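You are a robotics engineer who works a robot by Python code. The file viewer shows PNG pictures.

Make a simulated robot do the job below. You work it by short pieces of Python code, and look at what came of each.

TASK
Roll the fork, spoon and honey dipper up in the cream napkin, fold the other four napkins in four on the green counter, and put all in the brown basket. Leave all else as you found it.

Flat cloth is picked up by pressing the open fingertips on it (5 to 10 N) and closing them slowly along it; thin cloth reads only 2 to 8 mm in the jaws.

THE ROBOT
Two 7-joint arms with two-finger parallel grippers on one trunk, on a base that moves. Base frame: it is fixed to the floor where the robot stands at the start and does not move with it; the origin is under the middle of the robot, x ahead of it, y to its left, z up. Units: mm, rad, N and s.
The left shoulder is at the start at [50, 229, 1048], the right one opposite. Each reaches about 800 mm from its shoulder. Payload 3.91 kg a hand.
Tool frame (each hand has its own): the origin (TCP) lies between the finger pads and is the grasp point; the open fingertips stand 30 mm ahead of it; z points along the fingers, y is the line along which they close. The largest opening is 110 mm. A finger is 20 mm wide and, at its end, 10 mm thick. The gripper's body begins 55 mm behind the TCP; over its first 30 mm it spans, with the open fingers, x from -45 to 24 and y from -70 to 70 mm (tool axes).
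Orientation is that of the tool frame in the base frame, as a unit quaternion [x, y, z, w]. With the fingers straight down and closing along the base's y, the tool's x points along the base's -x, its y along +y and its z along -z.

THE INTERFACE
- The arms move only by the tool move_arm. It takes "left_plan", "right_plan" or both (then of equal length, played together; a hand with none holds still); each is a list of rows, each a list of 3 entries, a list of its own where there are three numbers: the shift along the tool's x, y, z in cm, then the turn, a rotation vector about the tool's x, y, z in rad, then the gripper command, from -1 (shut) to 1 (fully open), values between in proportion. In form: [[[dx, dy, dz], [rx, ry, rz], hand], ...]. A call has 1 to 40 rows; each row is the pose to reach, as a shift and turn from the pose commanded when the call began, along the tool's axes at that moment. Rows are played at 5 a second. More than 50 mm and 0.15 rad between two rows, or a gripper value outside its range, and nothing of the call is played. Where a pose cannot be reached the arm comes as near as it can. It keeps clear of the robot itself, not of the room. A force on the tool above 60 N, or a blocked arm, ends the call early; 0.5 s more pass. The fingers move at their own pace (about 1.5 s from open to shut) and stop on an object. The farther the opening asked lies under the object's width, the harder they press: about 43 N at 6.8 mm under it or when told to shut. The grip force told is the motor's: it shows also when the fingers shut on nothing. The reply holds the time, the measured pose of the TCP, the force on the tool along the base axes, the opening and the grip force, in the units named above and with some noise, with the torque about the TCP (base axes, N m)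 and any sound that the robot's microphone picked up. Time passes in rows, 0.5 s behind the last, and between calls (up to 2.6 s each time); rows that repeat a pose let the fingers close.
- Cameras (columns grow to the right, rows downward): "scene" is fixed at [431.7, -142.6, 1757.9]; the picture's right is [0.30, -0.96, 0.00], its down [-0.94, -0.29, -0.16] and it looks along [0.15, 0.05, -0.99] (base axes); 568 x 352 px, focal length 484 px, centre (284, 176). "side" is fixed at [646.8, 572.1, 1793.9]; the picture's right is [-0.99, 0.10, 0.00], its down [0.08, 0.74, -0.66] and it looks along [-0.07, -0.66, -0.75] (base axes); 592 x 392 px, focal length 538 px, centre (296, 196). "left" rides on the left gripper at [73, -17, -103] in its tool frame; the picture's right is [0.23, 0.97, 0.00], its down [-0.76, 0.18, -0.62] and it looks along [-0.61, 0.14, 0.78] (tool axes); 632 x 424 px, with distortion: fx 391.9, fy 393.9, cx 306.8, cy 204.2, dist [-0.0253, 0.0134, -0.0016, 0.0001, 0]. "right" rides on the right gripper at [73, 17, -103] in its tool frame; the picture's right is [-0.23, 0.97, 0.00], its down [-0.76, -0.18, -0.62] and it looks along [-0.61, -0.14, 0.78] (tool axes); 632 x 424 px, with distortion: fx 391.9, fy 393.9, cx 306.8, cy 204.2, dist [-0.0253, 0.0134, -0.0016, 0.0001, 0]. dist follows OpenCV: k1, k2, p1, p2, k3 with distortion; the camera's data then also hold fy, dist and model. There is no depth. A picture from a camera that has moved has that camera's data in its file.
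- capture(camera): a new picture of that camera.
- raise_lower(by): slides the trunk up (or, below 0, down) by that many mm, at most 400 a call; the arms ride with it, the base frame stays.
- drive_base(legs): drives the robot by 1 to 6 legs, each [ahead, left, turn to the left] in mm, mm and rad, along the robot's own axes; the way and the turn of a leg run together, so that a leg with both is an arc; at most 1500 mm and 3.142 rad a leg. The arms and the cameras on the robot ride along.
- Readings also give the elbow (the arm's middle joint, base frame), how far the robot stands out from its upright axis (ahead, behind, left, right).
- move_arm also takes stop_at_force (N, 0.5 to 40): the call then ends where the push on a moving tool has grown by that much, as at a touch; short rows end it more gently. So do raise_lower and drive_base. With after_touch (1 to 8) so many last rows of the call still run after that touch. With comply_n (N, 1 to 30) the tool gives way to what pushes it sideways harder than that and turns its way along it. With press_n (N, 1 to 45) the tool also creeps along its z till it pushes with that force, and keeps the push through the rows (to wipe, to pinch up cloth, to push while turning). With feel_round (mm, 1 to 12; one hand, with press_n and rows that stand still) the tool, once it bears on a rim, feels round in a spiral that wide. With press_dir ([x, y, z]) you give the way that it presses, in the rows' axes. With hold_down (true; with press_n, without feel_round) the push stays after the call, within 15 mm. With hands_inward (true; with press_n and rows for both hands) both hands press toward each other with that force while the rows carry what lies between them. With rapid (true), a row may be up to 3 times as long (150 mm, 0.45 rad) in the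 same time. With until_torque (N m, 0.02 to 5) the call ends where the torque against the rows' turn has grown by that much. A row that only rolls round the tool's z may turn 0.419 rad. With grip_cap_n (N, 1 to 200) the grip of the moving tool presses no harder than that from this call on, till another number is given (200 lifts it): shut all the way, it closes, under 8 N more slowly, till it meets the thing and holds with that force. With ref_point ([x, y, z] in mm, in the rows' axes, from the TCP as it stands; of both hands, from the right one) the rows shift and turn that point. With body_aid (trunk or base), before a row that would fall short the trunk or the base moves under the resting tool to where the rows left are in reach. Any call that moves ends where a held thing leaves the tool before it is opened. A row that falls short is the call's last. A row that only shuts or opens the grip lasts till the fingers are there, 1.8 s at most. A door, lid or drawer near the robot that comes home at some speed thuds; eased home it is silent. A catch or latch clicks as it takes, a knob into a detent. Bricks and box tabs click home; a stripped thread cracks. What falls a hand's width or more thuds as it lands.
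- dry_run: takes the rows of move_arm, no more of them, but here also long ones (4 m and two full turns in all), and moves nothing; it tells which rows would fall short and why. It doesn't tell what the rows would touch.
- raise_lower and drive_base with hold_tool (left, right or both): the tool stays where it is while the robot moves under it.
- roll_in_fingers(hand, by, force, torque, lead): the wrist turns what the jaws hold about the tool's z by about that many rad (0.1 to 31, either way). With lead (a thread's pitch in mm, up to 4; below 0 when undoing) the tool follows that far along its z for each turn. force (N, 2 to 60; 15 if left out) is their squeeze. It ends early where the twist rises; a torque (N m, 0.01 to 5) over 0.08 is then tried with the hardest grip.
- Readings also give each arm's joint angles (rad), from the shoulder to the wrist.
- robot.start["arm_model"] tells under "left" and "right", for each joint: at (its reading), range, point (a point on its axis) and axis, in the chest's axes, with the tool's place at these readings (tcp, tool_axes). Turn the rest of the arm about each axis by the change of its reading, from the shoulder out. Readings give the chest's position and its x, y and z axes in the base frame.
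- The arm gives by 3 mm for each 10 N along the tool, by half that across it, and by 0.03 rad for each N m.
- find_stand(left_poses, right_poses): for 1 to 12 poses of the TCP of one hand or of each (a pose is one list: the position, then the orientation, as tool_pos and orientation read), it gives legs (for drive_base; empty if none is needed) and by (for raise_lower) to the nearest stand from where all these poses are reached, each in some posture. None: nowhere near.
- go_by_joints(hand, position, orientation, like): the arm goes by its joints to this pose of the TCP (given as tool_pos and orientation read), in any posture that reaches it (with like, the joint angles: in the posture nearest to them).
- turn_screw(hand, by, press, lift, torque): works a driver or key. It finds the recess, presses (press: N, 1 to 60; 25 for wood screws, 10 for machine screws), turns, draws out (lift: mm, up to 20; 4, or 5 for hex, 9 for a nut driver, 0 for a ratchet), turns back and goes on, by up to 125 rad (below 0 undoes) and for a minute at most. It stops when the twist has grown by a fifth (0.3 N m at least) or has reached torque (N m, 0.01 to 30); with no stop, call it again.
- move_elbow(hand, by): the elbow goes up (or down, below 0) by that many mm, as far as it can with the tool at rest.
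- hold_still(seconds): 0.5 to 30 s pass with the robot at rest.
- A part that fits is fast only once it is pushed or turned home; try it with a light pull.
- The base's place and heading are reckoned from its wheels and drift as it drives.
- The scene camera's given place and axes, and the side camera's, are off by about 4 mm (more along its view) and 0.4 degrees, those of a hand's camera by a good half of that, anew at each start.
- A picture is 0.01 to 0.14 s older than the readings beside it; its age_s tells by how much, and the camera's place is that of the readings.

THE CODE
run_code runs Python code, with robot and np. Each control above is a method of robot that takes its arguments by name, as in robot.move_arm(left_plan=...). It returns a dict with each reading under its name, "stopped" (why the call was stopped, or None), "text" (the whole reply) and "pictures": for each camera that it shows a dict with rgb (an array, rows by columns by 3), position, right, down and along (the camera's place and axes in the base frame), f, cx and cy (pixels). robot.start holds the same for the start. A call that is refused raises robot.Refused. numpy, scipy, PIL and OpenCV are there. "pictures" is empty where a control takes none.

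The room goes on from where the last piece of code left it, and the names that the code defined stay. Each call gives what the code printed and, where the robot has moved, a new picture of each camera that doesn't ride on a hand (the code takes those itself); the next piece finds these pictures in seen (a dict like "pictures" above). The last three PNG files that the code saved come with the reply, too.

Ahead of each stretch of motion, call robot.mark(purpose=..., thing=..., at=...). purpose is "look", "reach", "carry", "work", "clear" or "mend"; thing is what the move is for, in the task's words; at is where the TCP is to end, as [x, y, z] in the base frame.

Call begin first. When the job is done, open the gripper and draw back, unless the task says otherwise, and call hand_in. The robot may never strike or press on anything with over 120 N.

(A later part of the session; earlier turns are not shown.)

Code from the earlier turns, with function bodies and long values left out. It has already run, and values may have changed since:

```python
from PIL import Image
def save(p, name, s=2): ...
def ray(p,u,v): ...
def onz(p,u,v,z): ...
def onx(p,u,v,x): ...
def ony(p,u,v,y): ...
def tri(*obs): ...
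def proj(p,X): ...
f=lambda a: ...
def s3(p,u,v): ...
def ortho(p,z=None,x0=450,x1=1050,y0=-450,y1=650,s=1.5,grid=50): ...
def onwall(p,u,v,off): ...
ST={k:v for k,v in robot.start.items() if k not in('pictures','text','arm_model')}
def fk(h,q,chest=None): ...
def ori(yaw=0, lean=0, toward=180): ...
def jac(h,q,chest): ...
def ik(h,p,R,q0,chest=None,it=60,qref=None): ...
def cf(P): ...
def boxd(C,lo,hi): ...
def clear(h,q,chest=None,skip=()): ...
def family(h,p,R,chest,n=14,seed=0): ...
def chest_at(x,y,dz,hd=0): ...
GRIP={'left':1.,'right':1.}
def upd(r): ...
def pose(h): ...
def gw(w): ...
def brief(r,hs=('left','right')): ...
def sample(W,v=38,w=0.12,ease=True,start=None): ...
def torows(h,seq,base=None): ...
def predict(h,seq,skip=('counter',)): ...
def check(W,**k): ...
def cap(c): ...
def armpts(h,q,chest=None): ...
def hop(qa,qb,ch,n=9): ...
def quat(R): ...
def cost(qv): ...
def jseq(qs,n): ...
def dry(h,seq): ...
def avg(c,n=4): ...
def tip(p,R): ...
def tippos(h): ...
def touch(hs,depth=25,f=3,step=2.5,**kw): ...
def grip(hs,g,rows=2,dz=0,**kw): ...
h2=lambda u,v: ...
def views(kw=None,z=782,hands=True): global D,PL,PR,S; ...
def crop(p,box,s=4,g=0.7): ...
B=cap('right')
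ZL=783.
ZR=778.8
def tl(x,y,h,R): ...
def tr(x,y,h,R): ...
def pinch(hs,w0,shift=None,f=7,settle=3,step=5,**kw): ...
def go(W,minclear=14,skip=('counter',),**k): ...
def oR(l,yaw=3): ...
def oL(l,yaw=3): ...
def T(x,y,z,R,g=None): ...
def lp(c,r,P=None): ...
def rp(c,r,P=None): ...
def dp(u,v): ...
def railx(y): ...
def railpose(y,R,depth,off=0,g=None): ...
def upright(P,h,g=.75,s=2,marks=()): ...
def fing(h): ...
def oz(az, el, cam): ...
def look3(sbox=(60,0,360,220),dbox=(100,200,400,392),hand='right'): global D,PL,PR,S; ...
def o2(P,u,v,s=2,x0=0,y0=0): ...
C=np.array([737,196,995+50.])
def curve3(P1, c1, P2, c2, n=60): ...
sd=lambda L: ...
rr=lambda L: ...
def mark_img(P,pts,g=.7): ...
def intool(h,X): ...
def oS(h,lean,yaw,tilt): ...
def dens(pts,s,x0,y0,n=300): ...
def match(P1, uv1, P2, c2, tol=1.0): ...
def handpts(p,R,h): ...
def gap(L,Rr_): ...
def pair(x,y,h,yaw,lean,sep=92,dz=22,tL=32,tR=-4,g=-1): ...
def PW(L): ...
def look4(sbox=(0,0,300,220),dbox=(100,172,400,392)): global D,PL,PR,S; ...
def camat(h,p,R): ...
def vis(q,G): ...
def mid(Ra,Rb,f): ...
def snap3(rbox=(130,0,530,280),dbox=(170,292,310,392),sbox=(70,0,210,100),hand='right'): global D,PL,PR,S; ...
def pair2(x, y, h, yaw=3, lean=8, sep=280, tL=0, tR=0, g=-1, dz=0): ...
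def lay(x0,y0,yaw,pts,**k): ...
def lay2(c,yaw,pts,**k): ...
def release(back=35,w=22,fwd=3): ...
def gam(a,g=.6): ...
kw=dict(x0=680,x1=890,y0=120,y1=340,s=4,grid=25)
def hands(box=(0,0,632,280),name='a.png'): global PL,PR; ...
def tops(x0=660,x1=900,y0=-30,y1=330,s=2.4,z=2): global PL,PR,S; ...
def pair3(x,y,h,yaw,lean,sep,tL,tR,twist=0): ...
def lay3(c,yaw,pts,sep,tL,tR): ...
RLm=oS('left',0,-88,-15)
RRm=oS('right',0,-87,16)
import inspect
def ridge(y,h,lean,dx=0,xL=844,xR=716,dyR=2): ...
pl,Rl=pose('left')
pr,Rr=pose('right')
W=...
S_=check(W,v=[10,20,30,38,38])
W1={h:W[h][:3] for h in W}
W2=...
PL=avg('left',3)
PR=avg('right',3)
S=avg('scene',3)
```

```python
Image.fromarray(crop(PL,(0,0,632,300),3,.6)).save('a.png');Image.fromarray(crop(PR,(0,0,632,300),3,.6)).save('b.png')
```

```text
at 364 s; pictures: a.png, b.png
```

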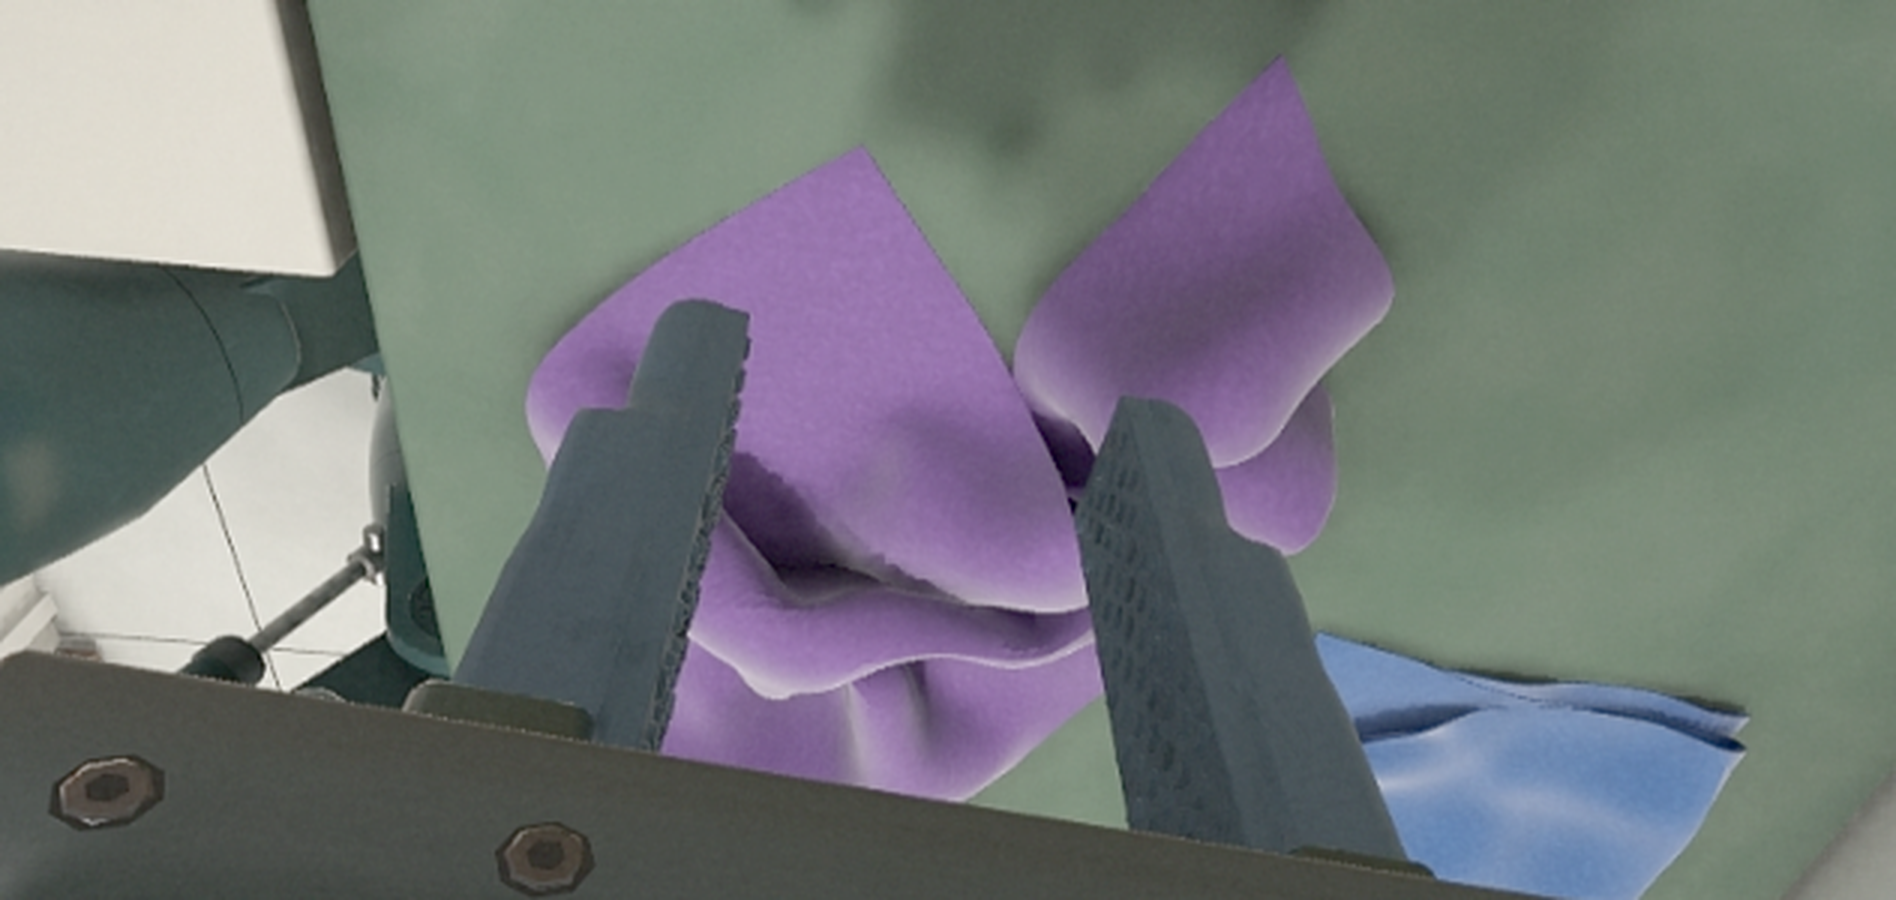

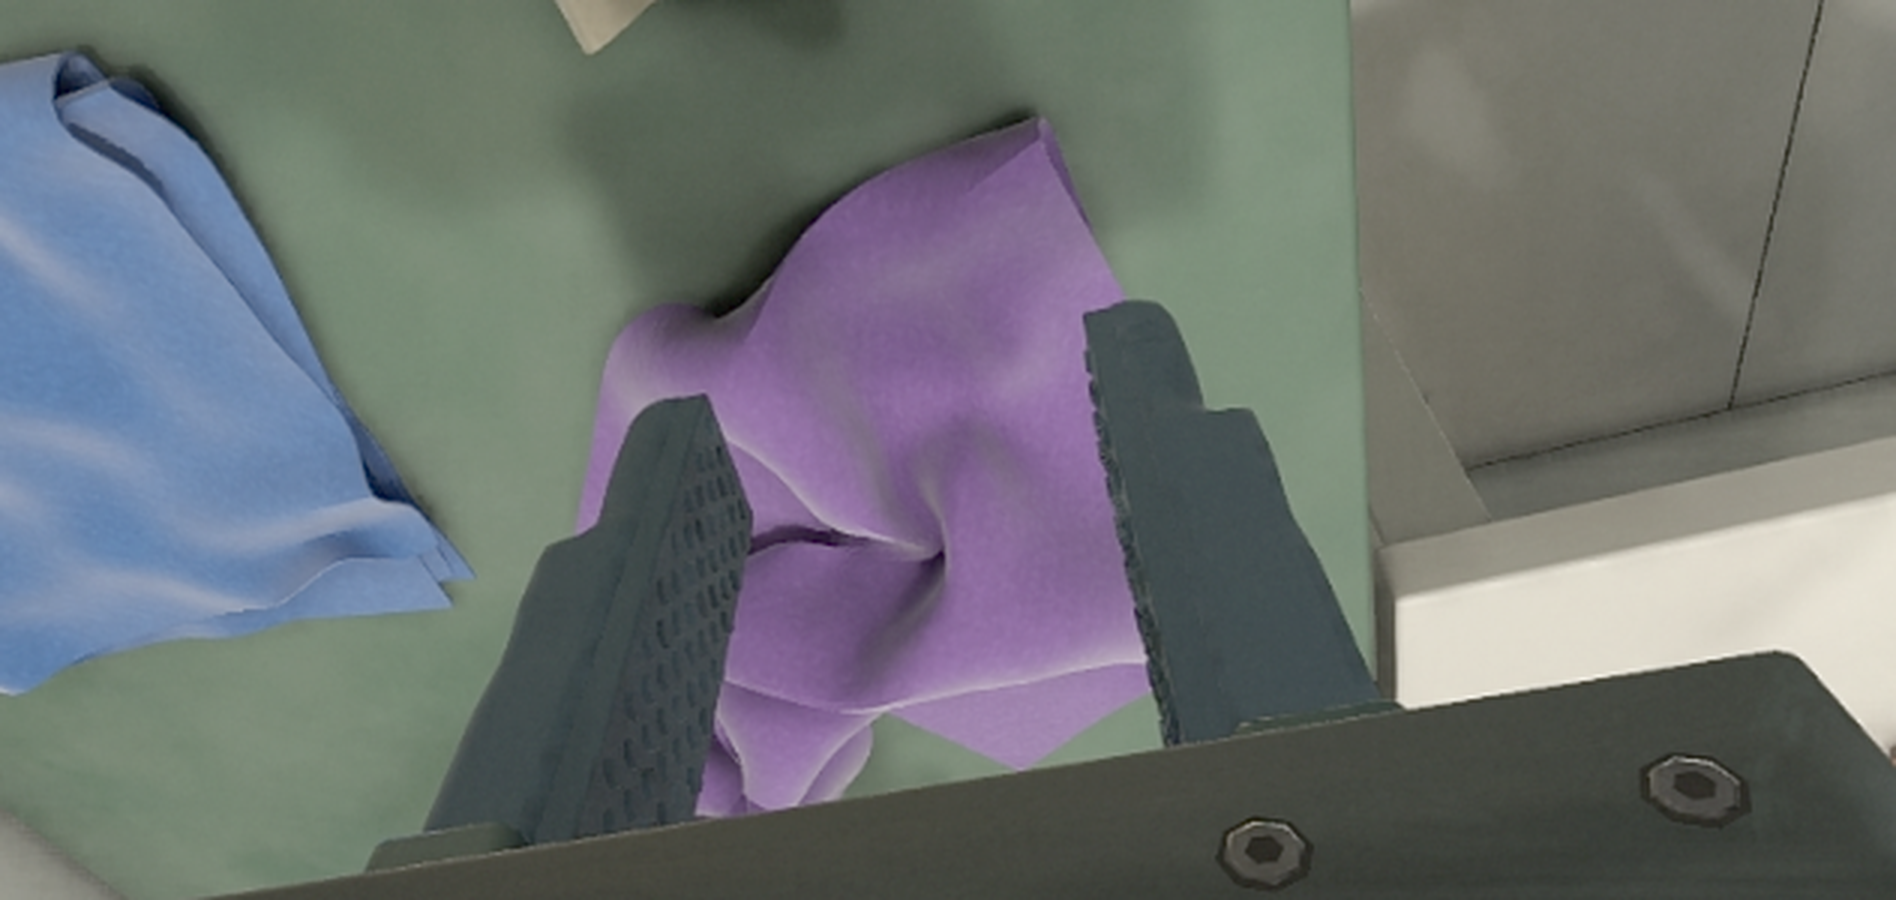

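```python
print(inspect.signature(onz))
B=onz(PL,(863/3,146/3),ZL+1);B1=onz(PL,(640/3,270/3),ZL+2);B2=onz(PL,(975/3,310/3),ZL+2);C=onz(PL,(1282/3,55/3),ZL+1)
print(B,B1,B2,C)
u1=(B1-B)[:2];u1/=np.linalg.norm(u1);u2=(B2-B)[:2];u2/=np.linalg.norm(u2);dg=u1+u2;dg/=np.linalg.norm(dg);print(u1,u2,u1@u2,dg,np.degrees(np.arctan2(dg[1],dg[0])))
kw=dict(x0=480,x1=720,y0=200,y1=490,s=3,grid=25)
Image.fromarray(np.concatenate([gam(ortho(PL,ZL+1,**kw)),gam(ortho(PR,ZR+1,**kw))],1)).save('a.png')
```

```text
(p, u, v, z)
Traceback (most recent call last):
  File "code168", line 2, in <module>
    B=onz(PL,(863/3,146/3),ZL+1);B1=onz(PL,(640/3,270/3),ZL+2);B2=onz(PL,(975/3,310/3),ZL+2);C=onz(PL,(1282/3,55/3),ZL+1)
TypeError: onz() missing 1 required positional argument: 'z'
at 364 s; pictures: none, as the robot has not moved
```

```python
def corner(P,c,a,b,z,sc=3):
    B=onz(P,c[0]/sc,c[1]/sc,z);B1=onz(P,a[0]/sc,a[1]/sc,z);B2=onz(P,b[0]/sc,b[1]/sc,z)
    u1=(B1-B)[:2];u1/=np.linalg.norm(u1);u2=(B2-B)[:2];u2/=np.linalg.norm(u2);dg=u1+u2;dg/=np.linalg.norm(dg)
    print('corner',B.round(1),'cos',round(u1@u2,2),'inward az',round(np.degrees(np.arctan2(dg[1],dg[0])),1));return B,dg
B,dg=corner(PL,(863,146),(640,270),(975,310),ZL+1)
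kw=dict(x0=480,x1=720,y0=200,y1=490,s=3,grid=25)
Image.fromarray(np.concatenate([gam(ortho(PL,ZL+1,**kw)),gam(ortho(PR,ZR+1,**kw))],1)).save('a.png')
```

```text
corner [588.9 427.2 784. ] cos -0.11 inward az -96.0
at 364 s; pictures: a.png
```

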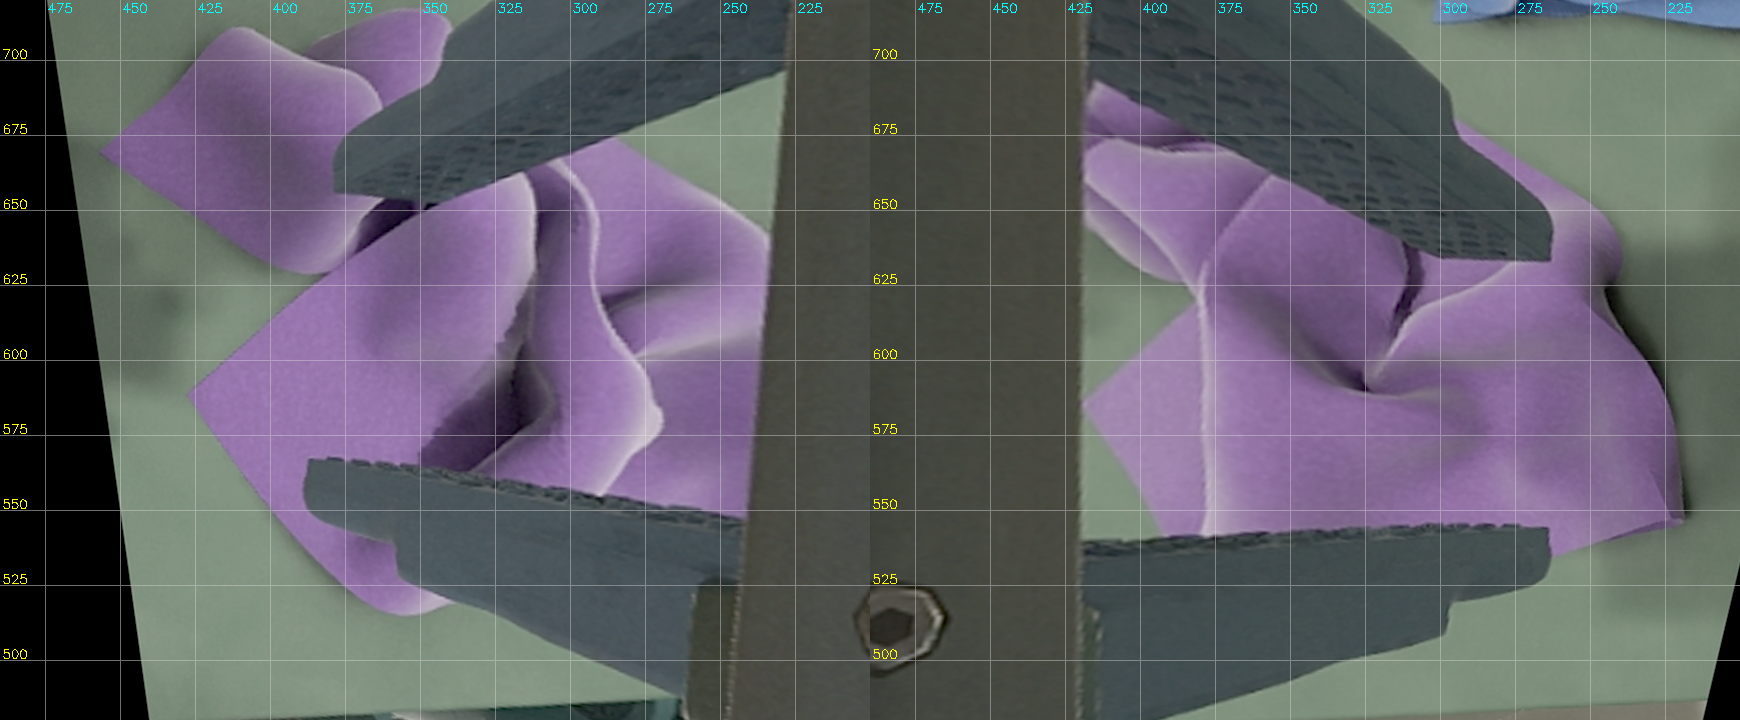

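```python
RB=oS('left',0,-96,0);c=B[:2]+dg*(8+22)
W={'left':[T(592,410,845,oS('left',0,-75,0),gw(44)),T(*c,ZL+12,RB,gw(44))]}
check(W)
robot.mark(purpose='reach',thing='purple napkin',at=W['left'][-1][0].tolist())
r=go(W,w=0.135)
PL=cap('left');Image.fromarray(crop(PL,(100,0,532,280),3,.6)).save('a.png')
```

```text
left 15 rows {'clear': (41, 'basket', 'hand', 13), 'ikerr': np.float64(0.0), 'lim': np.float64(0.37), 'q': [1.58, 1.04, -2.2, 2.0, 1.28, -1.01, -2.24], 'el': [435.0, 600.0, 1179.0]}
dry: every row is in reach
t 367.5 stopped None
  left [585.9 397.8 825.2] z [ 0.    0.01 -1.  ] F [-0.2, -0.1, 0.4] open 45.3 gf 0.1 el [ 431.  602. 1171.] q [ 1.52  1.06 -2.13  2.    1.26 -1.05 -2.25] (40, 'basket', 'hand')
  * left joints allow a turn about the tool's z of [0.698, -5.236]
at 367 s; pictures: scene, side, a.png
```

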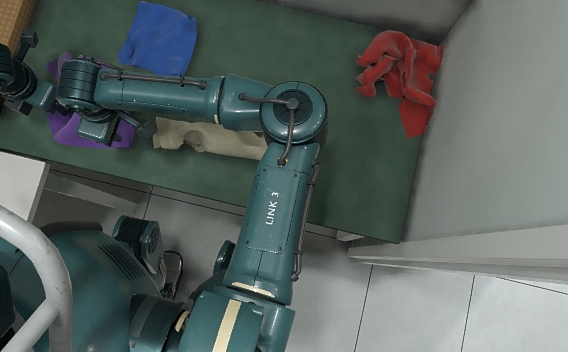

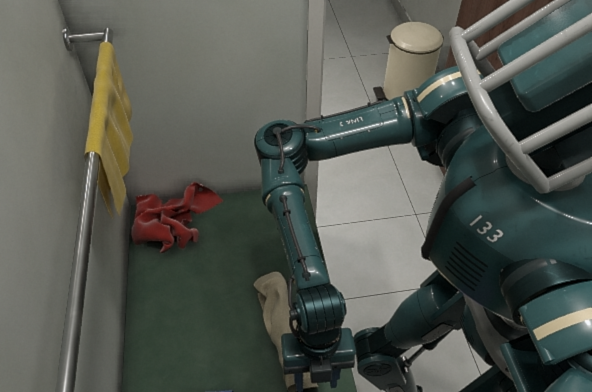

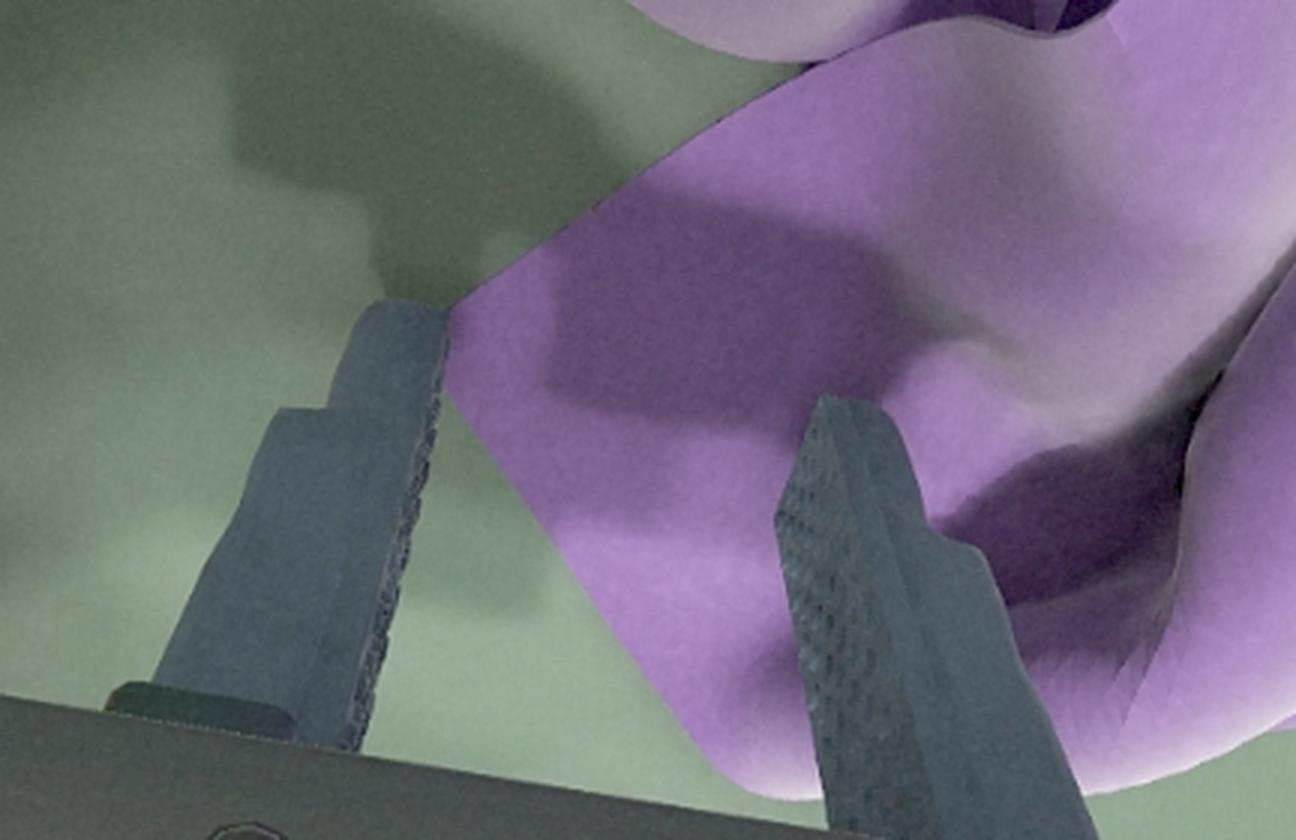

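```python
def isect(P,a1,a2,b1,b2,z,off=(0,0),sc=3):
    q=[onz(P,off[0]+u/sc,off[1]+v/sc,z)[:2] for u,v in (a1,a2,b1,b2)]
    t=np.linalg.solve(np.c_[q[1]-q[0],q[2]-q[3]],q[2]-q[0]);return q[0]+t[0]*(q[1]-q[0])
for z in (ZL-2,ZL+1,ZL+4):
    cB=isect(PL,(460,302),(640,176),(450,400),(600,612),z,(100,0));p,R=pose('left');print(z,cB,(R.T@(np.r_[cB,z]-p)).round(1))
```

```text
781.0 [587.78750543 426.86101858] [ -1.4 -28.8  44.4]
784.0 [589.26625958 426.42563936] [  0.1 -28.6  41.4]
787.0 [590.74501374 425.99026014] [  1.6 -28.3  38.4]
at 367 s; pictures: none, as the robot has not moved
```

```python
def touch2(shifts,depth=22,f=3,step=2.5,n0=2,**kw):
    plan={};hs=list(shifts)
    for h in hs:
        p,R=pose(h);n=int(np.ceil(depth/step));s=np.r_[shifts[h],0][:3] if len(shifts[h])==2 else np.array(shifts[h],float)
        plan[h+'_plan']=torows(h,[(p+s*min(1,(i+1)/n0)-[0,0,step*(i+1)],R,GRIP[h]) for i in range(n)])
    r=upd(robot.move_arm(**plan,stop_at_force=f,**kw));brief(r,hs);print('  tips',[tippos(h).round(1) for h in hs]);return r
r=touch2({'left':[0.3,3]})
robot.mark(purpose='work',thing='purple napkin',at=pose('left')[0].tolist())
r=pinch(['left'],44,shift=[0,1,0],settle=2)
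PL=cap('left');Image.fromarray(crop(PL,(100,0,532,280),3,.6)).save('a.png')
```

```text
t 369.3 stopped stopped in row 7 (left hand): the force on the tool changed by as much as was asked; the commanded pose now lies on the row's line, as far along as the tool got
  left [586.5 400.6 813.6] z [ 0.  0. -1.] F [-0.4, -0.2, 1.0] open 42.2 gf 0.1 el [ 433.  601. 1166.] q [ 1.5   1.05 -2.13  1.98  1.25 -1.02 -2.26] (37, 'basket', 'hand')
  * left joints allow a turn about the tool's z of [0.698, -5.411]
  * stopped in row 7 (left hand) the force on the tool changed by as much as was asked; the commanded pose now lies on the row's line, as far along as the tool got
  tips [array([586.6, 400.7, 783.6])]
t 376.6 stopped None
  left [587.5 400.6 813.5] z [ 0.01 -0.   -1.  ] F [-0.6, -2.2, 6.5] open 2.2 gf 6.0 el [ 432.  601. 1166.] q [ 1.49  1.05 -2.13  1.97  1.25 -1.01 -2.27] (37, 'basket', 'hand')
  * left_mean force [-0.61, -2.19, 6.54]
  * right_mean force [0.26, 0.28, 1.07]
  * left joints allow a turn about the tool's z of [0.698, -5.411]
  tips [array([587.7, 400.5, 783.5])]
at 377 s; pictures: scene, side, a.png
```

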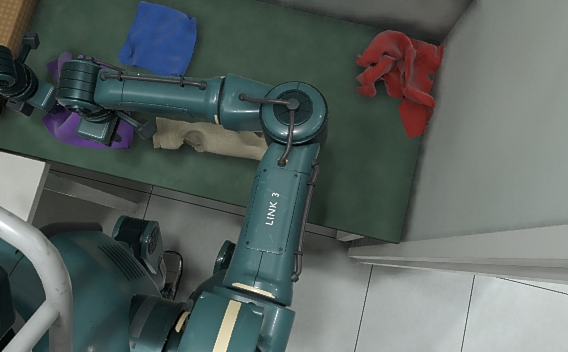

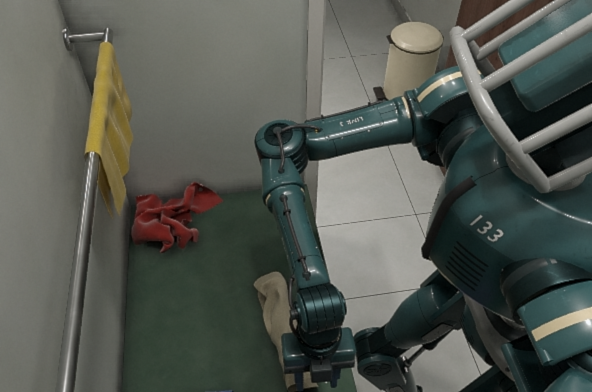

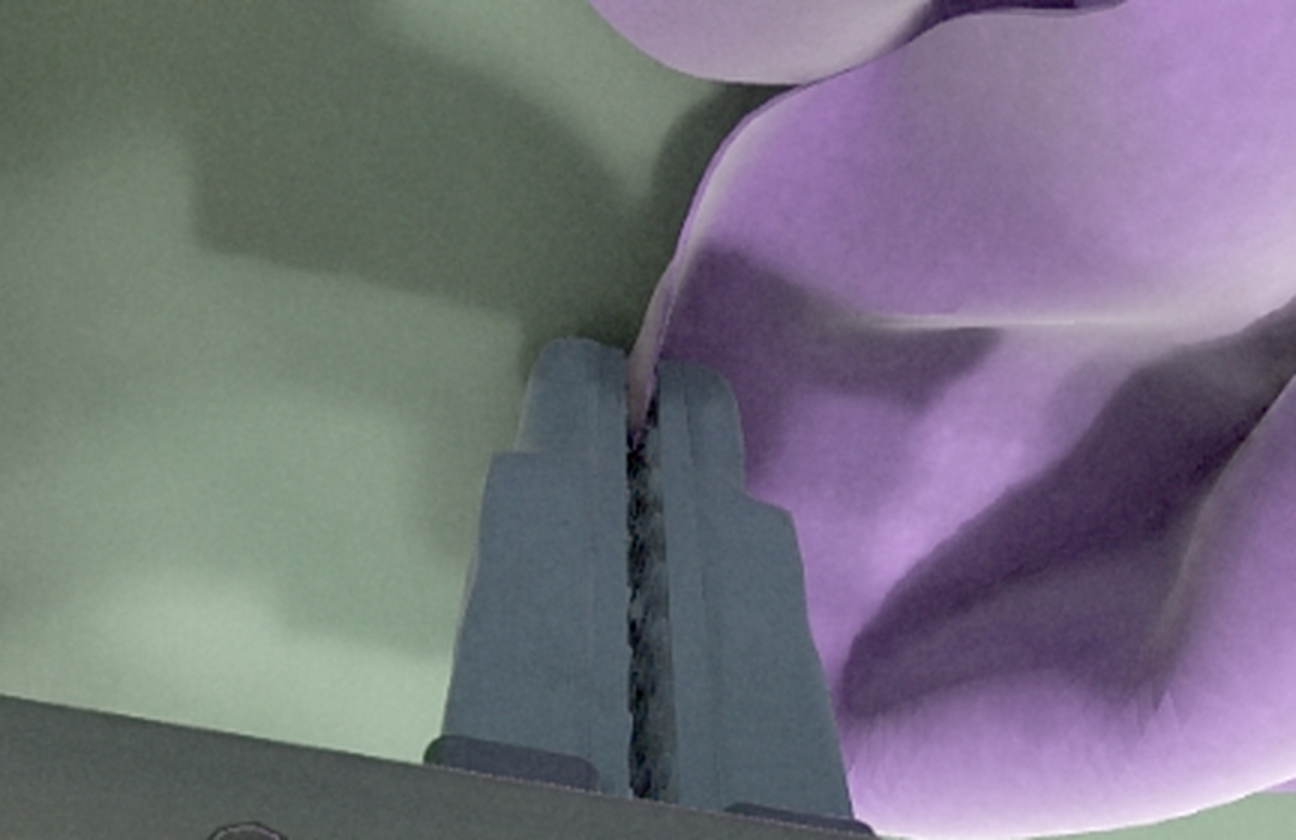

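```python
W={'left':[T(588,410,ZL+45,oS('left',0,-88,0),-1),T(590,445,ZL+110,oS('left',0,-65,0),-1),T(595,485,ZL+150,oS('left',0,-45,0),-1)]}
check(W)
robot.mark(purpose='work',thing='purple napkin',at=W['left'][-1][0].tolist())
r=go(W,v=24)
PL=avg('left',2);PR=avg('right',2)
Image.fromarray(crop(PL,(0,0,632,300),2,.6)).save('a.png');Image.fromarray(crop(PR,(100,0,532,300),3,.6)).save('b.png')
```

```text
left 9 rows {'clear': (36, 'basket', 'hand', 0), 'ikerr': np.float64(0.0), 'lim': np.float64(0.44), 'q': [1.81, 1.38, -1.97, 2.02, 1.54, -1.41, -1.75], 'el': [340.0, 637.0, 1201.0]}
dry: every row is in reach
t 379.1 stopped None
  left [594.4 485.4 959.7] z [-0.  0. -1.] F [-0.1, -0.3, -0.1] open 2.2 gf 5.3 el [ 340.  638. 1197.] q [ 1.75  1.38 -1.91  2.03  1.53 -1.42 -1.74] (135, 'basket', 'hand')
  * left joints allow a turn about the tool's z of [1.222, -4.712]
at 379 s; pictures: scene, side, a.png, b.png
```

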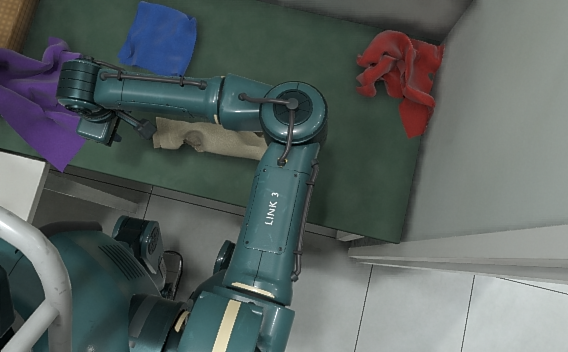

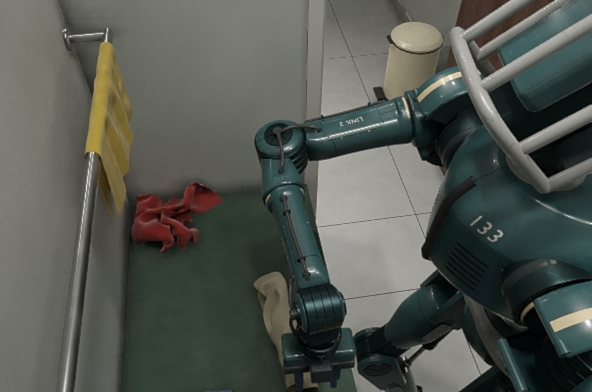

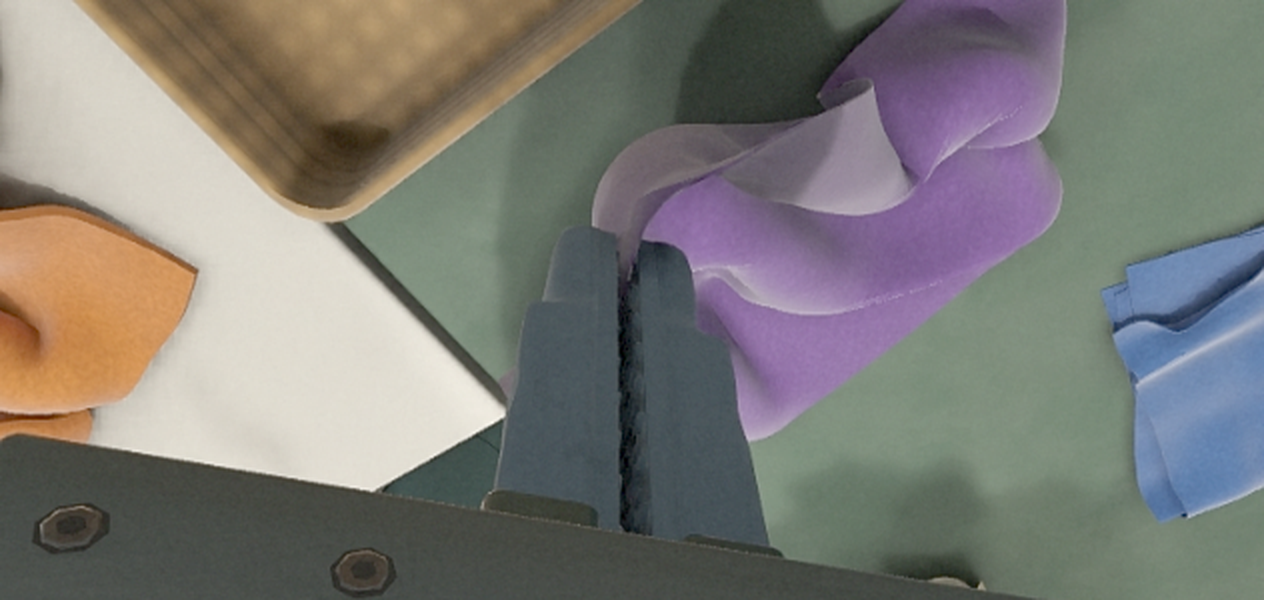

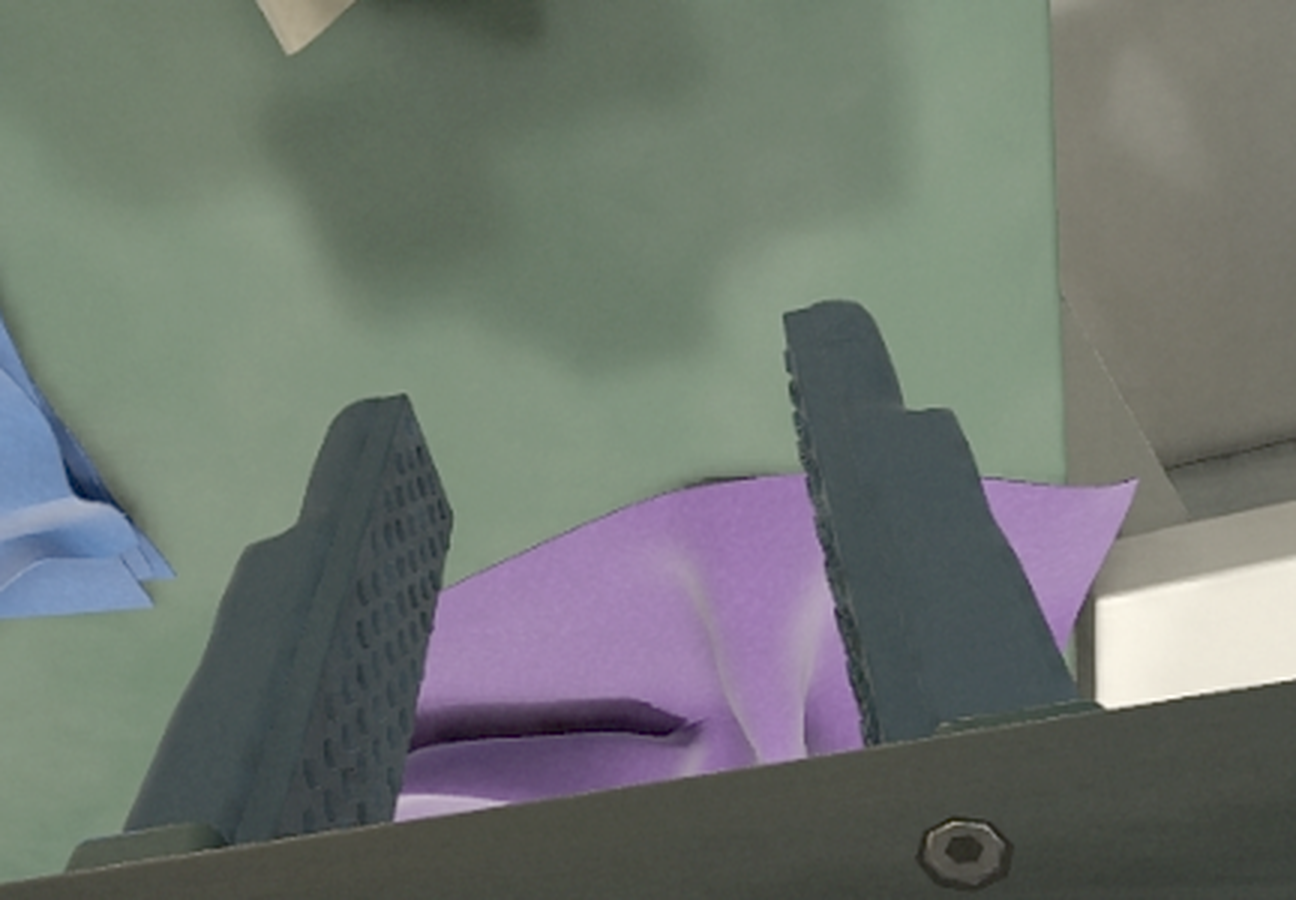

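```python
S=avg('scene',4);D=avg('side',2)
kw=dict(x0=430,x1=740,y0=220,y1=520,s=3,grid=25)
Image.fromarray(np.concatenate([gam(ortho(S,781,**kw),.7),gam(ortho(PR,ZR+1,**kw))],1)).save('a.png')
Image.fromarray(crop(S,(0,20,130,200),6,.7)).save('b.png')
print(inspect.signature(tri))
```

```text
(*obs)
at 379 s; pictures: a.png, b.png
```

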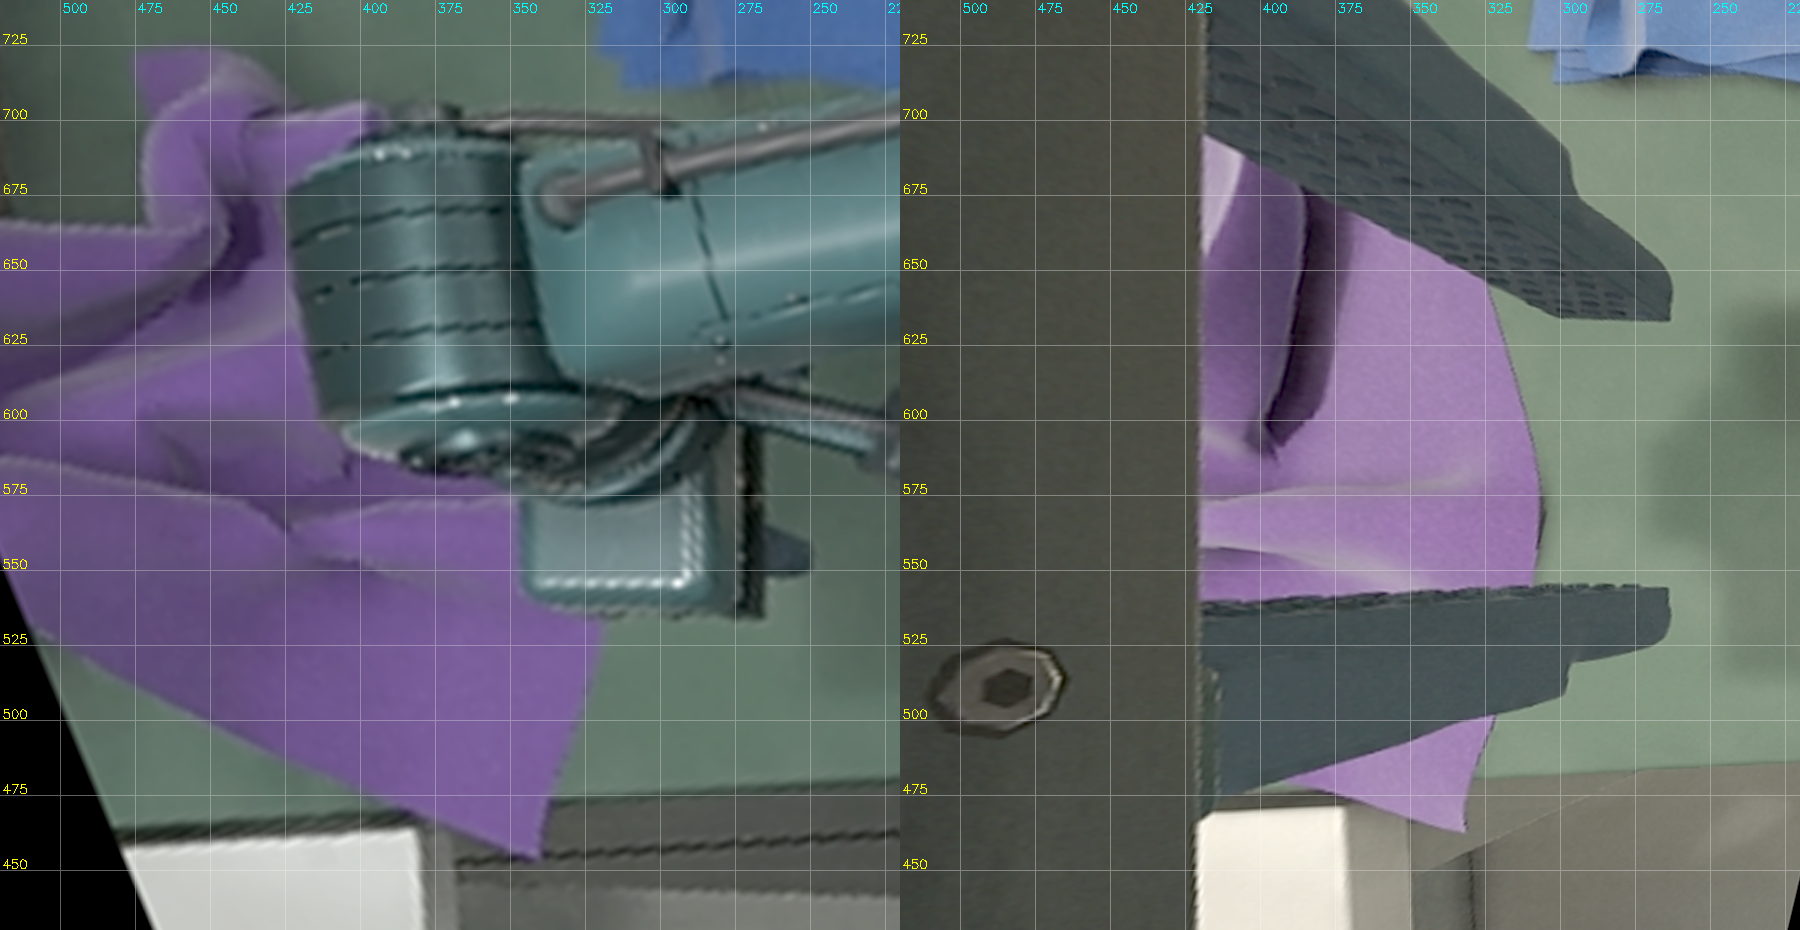

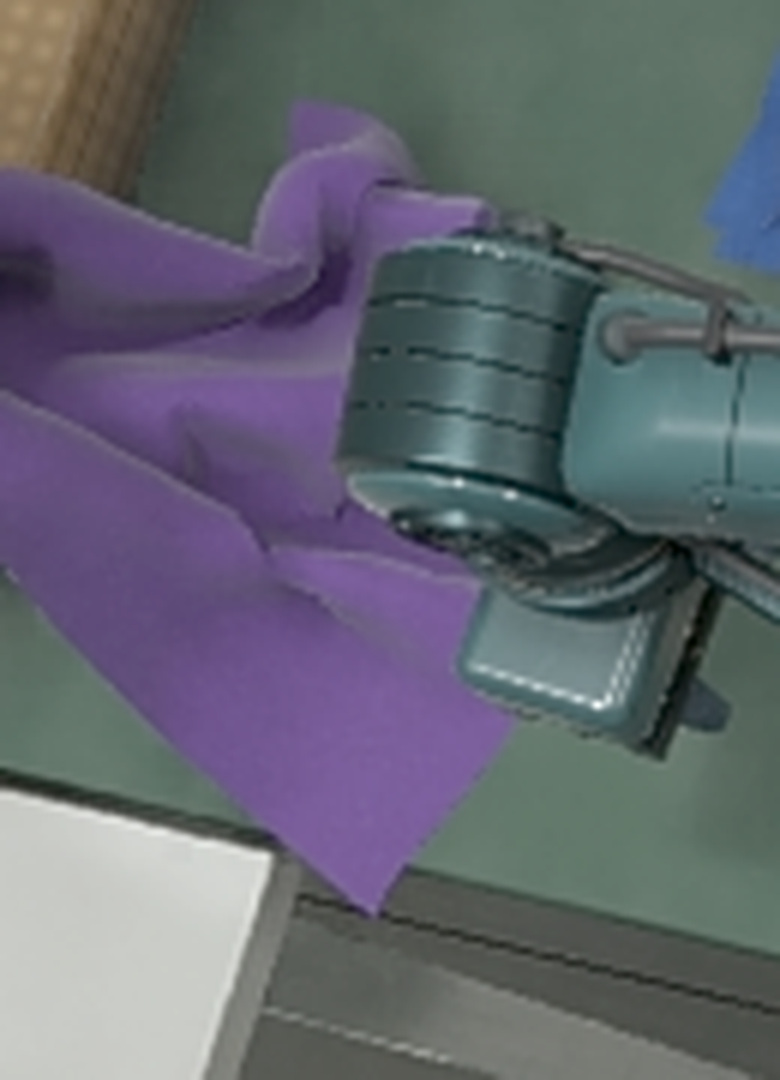

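```python
for (x,y,yaw,tl) in [(502,351,26,0),(502,351,26,8),(502,351,26,15),(518,384,26,0),(518,384,26,15)]:
    p,R,g=T(x,y,ZR,oS('right',0,yaw,tl),gw(44))
    q,e=ik('right',p,R,np.array(ST['right_joint angles']))
    d=robot.dry_run(right_plan=torows('right',[(p+[0,0,60],R,g),(p,R,g)]))
    print((x,y,yaw,tl),round(e,1),q.round(2),d['text'][:400]);print(gap(pose('left'),(p,R)))
print({k:v for k,v in ST.items() if 'stand' in k or 'base' in k or 'chest' in k or 'out' in k})
print(list(ST.keys()))
```

```text
(502, 351, 26, 0) 94.4 [ 0.96 -0.38 -1.66  1.04  1.   -1.49 -0.41] right hand would fall short: row 1, 2 (row 1: joint 2 at its end (1 is at the shoulder); short by 26.0 mm and 0.07 rad; no clear posture reaches the last pose from here; it does with the base 71.0 mm ahead and 71.0 to the left; it does with the tool turned by [0.227, 0.122, 0.0] rad about the base axes; with body_aid the robot looks for a place from which the rows are in reach)
58.1
(502, 351, 26, 8) 26.4 [ 1.06 -0.38 -1.75  1.13  1.18 -1.28 -0.38] right hand would fall short: row 2 (row 2: the arm would meet the robot's body; short by 30.0 mm and 0.0 rad; the last pose is in reach with the trunk moved by -50.0 mm; with body_aid the robot looks for a place from which the rows are in reach)
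69.3
(502, 351, 26, 15) 0.0 [ 1.14 -0.35 -1.83  1.21  1.31 -1.1  -0.37] every row is in reach
78.5
(518, 384, 26, 0) 188.3 [ 0.96 -0.38 -1.64  0.85  1.   -1.46 -0.49] right hand would fall short: row 1, 2 (row 1: joint 2 at its end (1 is at the shoulder); short by 55.0 mm and 0.14 rad; no clear posture reaches the last pose from here; it does with the base 0.0 mm ahead and 100.0 to the left; it does with the tool turned by [0.471, 0.227, 0.0] rad about the base axes; with body_aid the robot looks for a place from which the rows are in reach)
23.5
(518, 384, 26, 15) 57.4 [ 1.02 -0.38 -1.68  0.98  1.21 -1.19 -0.53] right hand would fall short: row 1, 2 (row 1: joint 2 at its end (1 is at the shoulder); short by 7.0 mm and 0.017 rad; no clear posture reaches the last pose from here; it does with the base 71.0 mm ahead and 71.0 to the left; it does with the tool turned by [0.105, -0.227, -0.07] rad about the base axes; with body_aid the robot looks for a place from which the rows are in reach)
44.2
{'stands out': [440.0, 300.0, 590.0, 300.0], 'chest position': [231.5, 104.2, 1189.8], 'chest axes': [[0.9994, 0.0339, 0.0], [-0.0339, 0.9994, 0.0], [0.0, 0.0, 1.0]], "right joints allow a turn about the tool's z of": [3.142, -3.142], "left joints allow a turn about the tool's z of": [1.222, -4.712]}
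['stopped', 'clock', 'left_tool_pos', 'left_orientation', 'left_force', 'left_ft_torque', 'left_opening', 'left_grip_force', 'left_joint angles', 'left_elbow', 'right_tool_pos', 'right_orientation', 'right_force', 'right_ft_torque', 'right_opening', 'right_grip_force', 'right_joint angles', 'right_elbow', 'trunk travel left (down, up)', 'robot x, y, heading', 'stands out', 'chest position', 'chest axes', "right joints allow a turn about the tool's z of", 'stopped in row 8 (right hand)', 'left_mean force', 'right_mean force', "left joints allow a turn about the tool's z of", 'stopped in row 5 (left hand)', 'the right forearm leant on something, up to 6 N', 'the right forearm leant on something, up to 7 N', 'stopped in row 7 (left hand)', 'stopped in row 9 (right hand)', 'stopped in row 10 (left hand)']
at 379 s; pictures: scene, side
```

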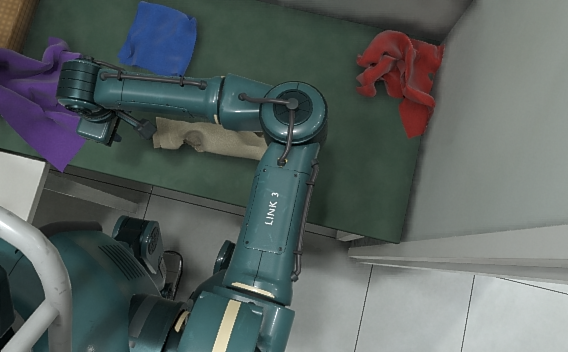

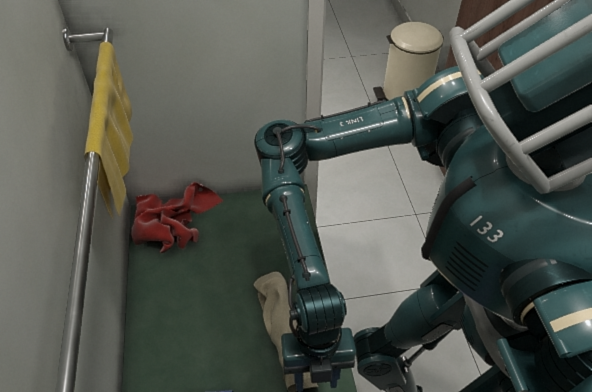

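```python
RA=oS('right',0,26,15)
W={'left':[T(612,481,ZL+149,oS('left',0,-45,0),-1),T(628,476,ZL+148,oS('left',0,-45,0),-1)],
   'right':[T(525,290,ZR+85,oS('right',0,15,12),gw(42)),T(506,346,ZR+32,RA,gw(42))]}
S_=check(W,v=30);print(min(gap(a,b) for a,b in zip(S_['left'],S_['right'])))
robot.mark(purpose='reach',thing='purple napkin',at=W['right'][-1][0].tolist())
r=go(W,v=30)
PR=avg('right',2);Image.fromarray(crop(PR,(100,0,532,280),3,.6)).save('a.png')
Image.fromarray(gam(ortho(PR,ZR+1,x0=440,x1=600,y0=270,y1=430,s=5,grid=10))).save('b.png')
```

```text
left 8 rows {'clear': (135, 'basket', 'hand', 0), 'ikerr': np.float64(0.1), 'lim': np.float64(0.49), 'q': [1.74, 1.27, -1.9, 1.92, 1.56, -1.4, -1.75], 'el': [374.0, 629.0, 1202.0]}
right 8 rows {'clear': (107, 'roll', 'hand', 7), 'ikerr': np.float64(0.0), 'lim': np.float64(0.09), 'q': [1.2, -0.32, -1.78, 1.3, 1.34, -1.15, -0.34], 'el': [553.0, 1.0, 1082.0]}
dry: every row is in reach
85.6
t 381.2 stopped None
  left [627.6 476.1 960.9] z [-0.  0. -1.] F [-0.3, 0.0, 0.0] open 2.2 gf 5.2 el [ 375.  628. 1206.] q [ 1.79  1.26 -1.95  1.92  1.57 -1.39 -1.74] (136, 'basket', 'hand')
  right [508.9 339.1 839.6] z [-0.11  0.23 -0.97] F [0.2, 0.4, 1.6] open 43.1 gf 0.0 el [ 552.   -0. 1078.] q [ 1.19 -0.31 -1.77  1.3   1.33 -1.16 -0.34] (108, 'roll', 'hand')
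  * left joints allow a turn about the tool's z of [1.222, -4.712]
  * right joints allow a turn about the tool's z of [3.491, -2.618]
at 381 s; pictures: scene, side, a.png, b.png
```

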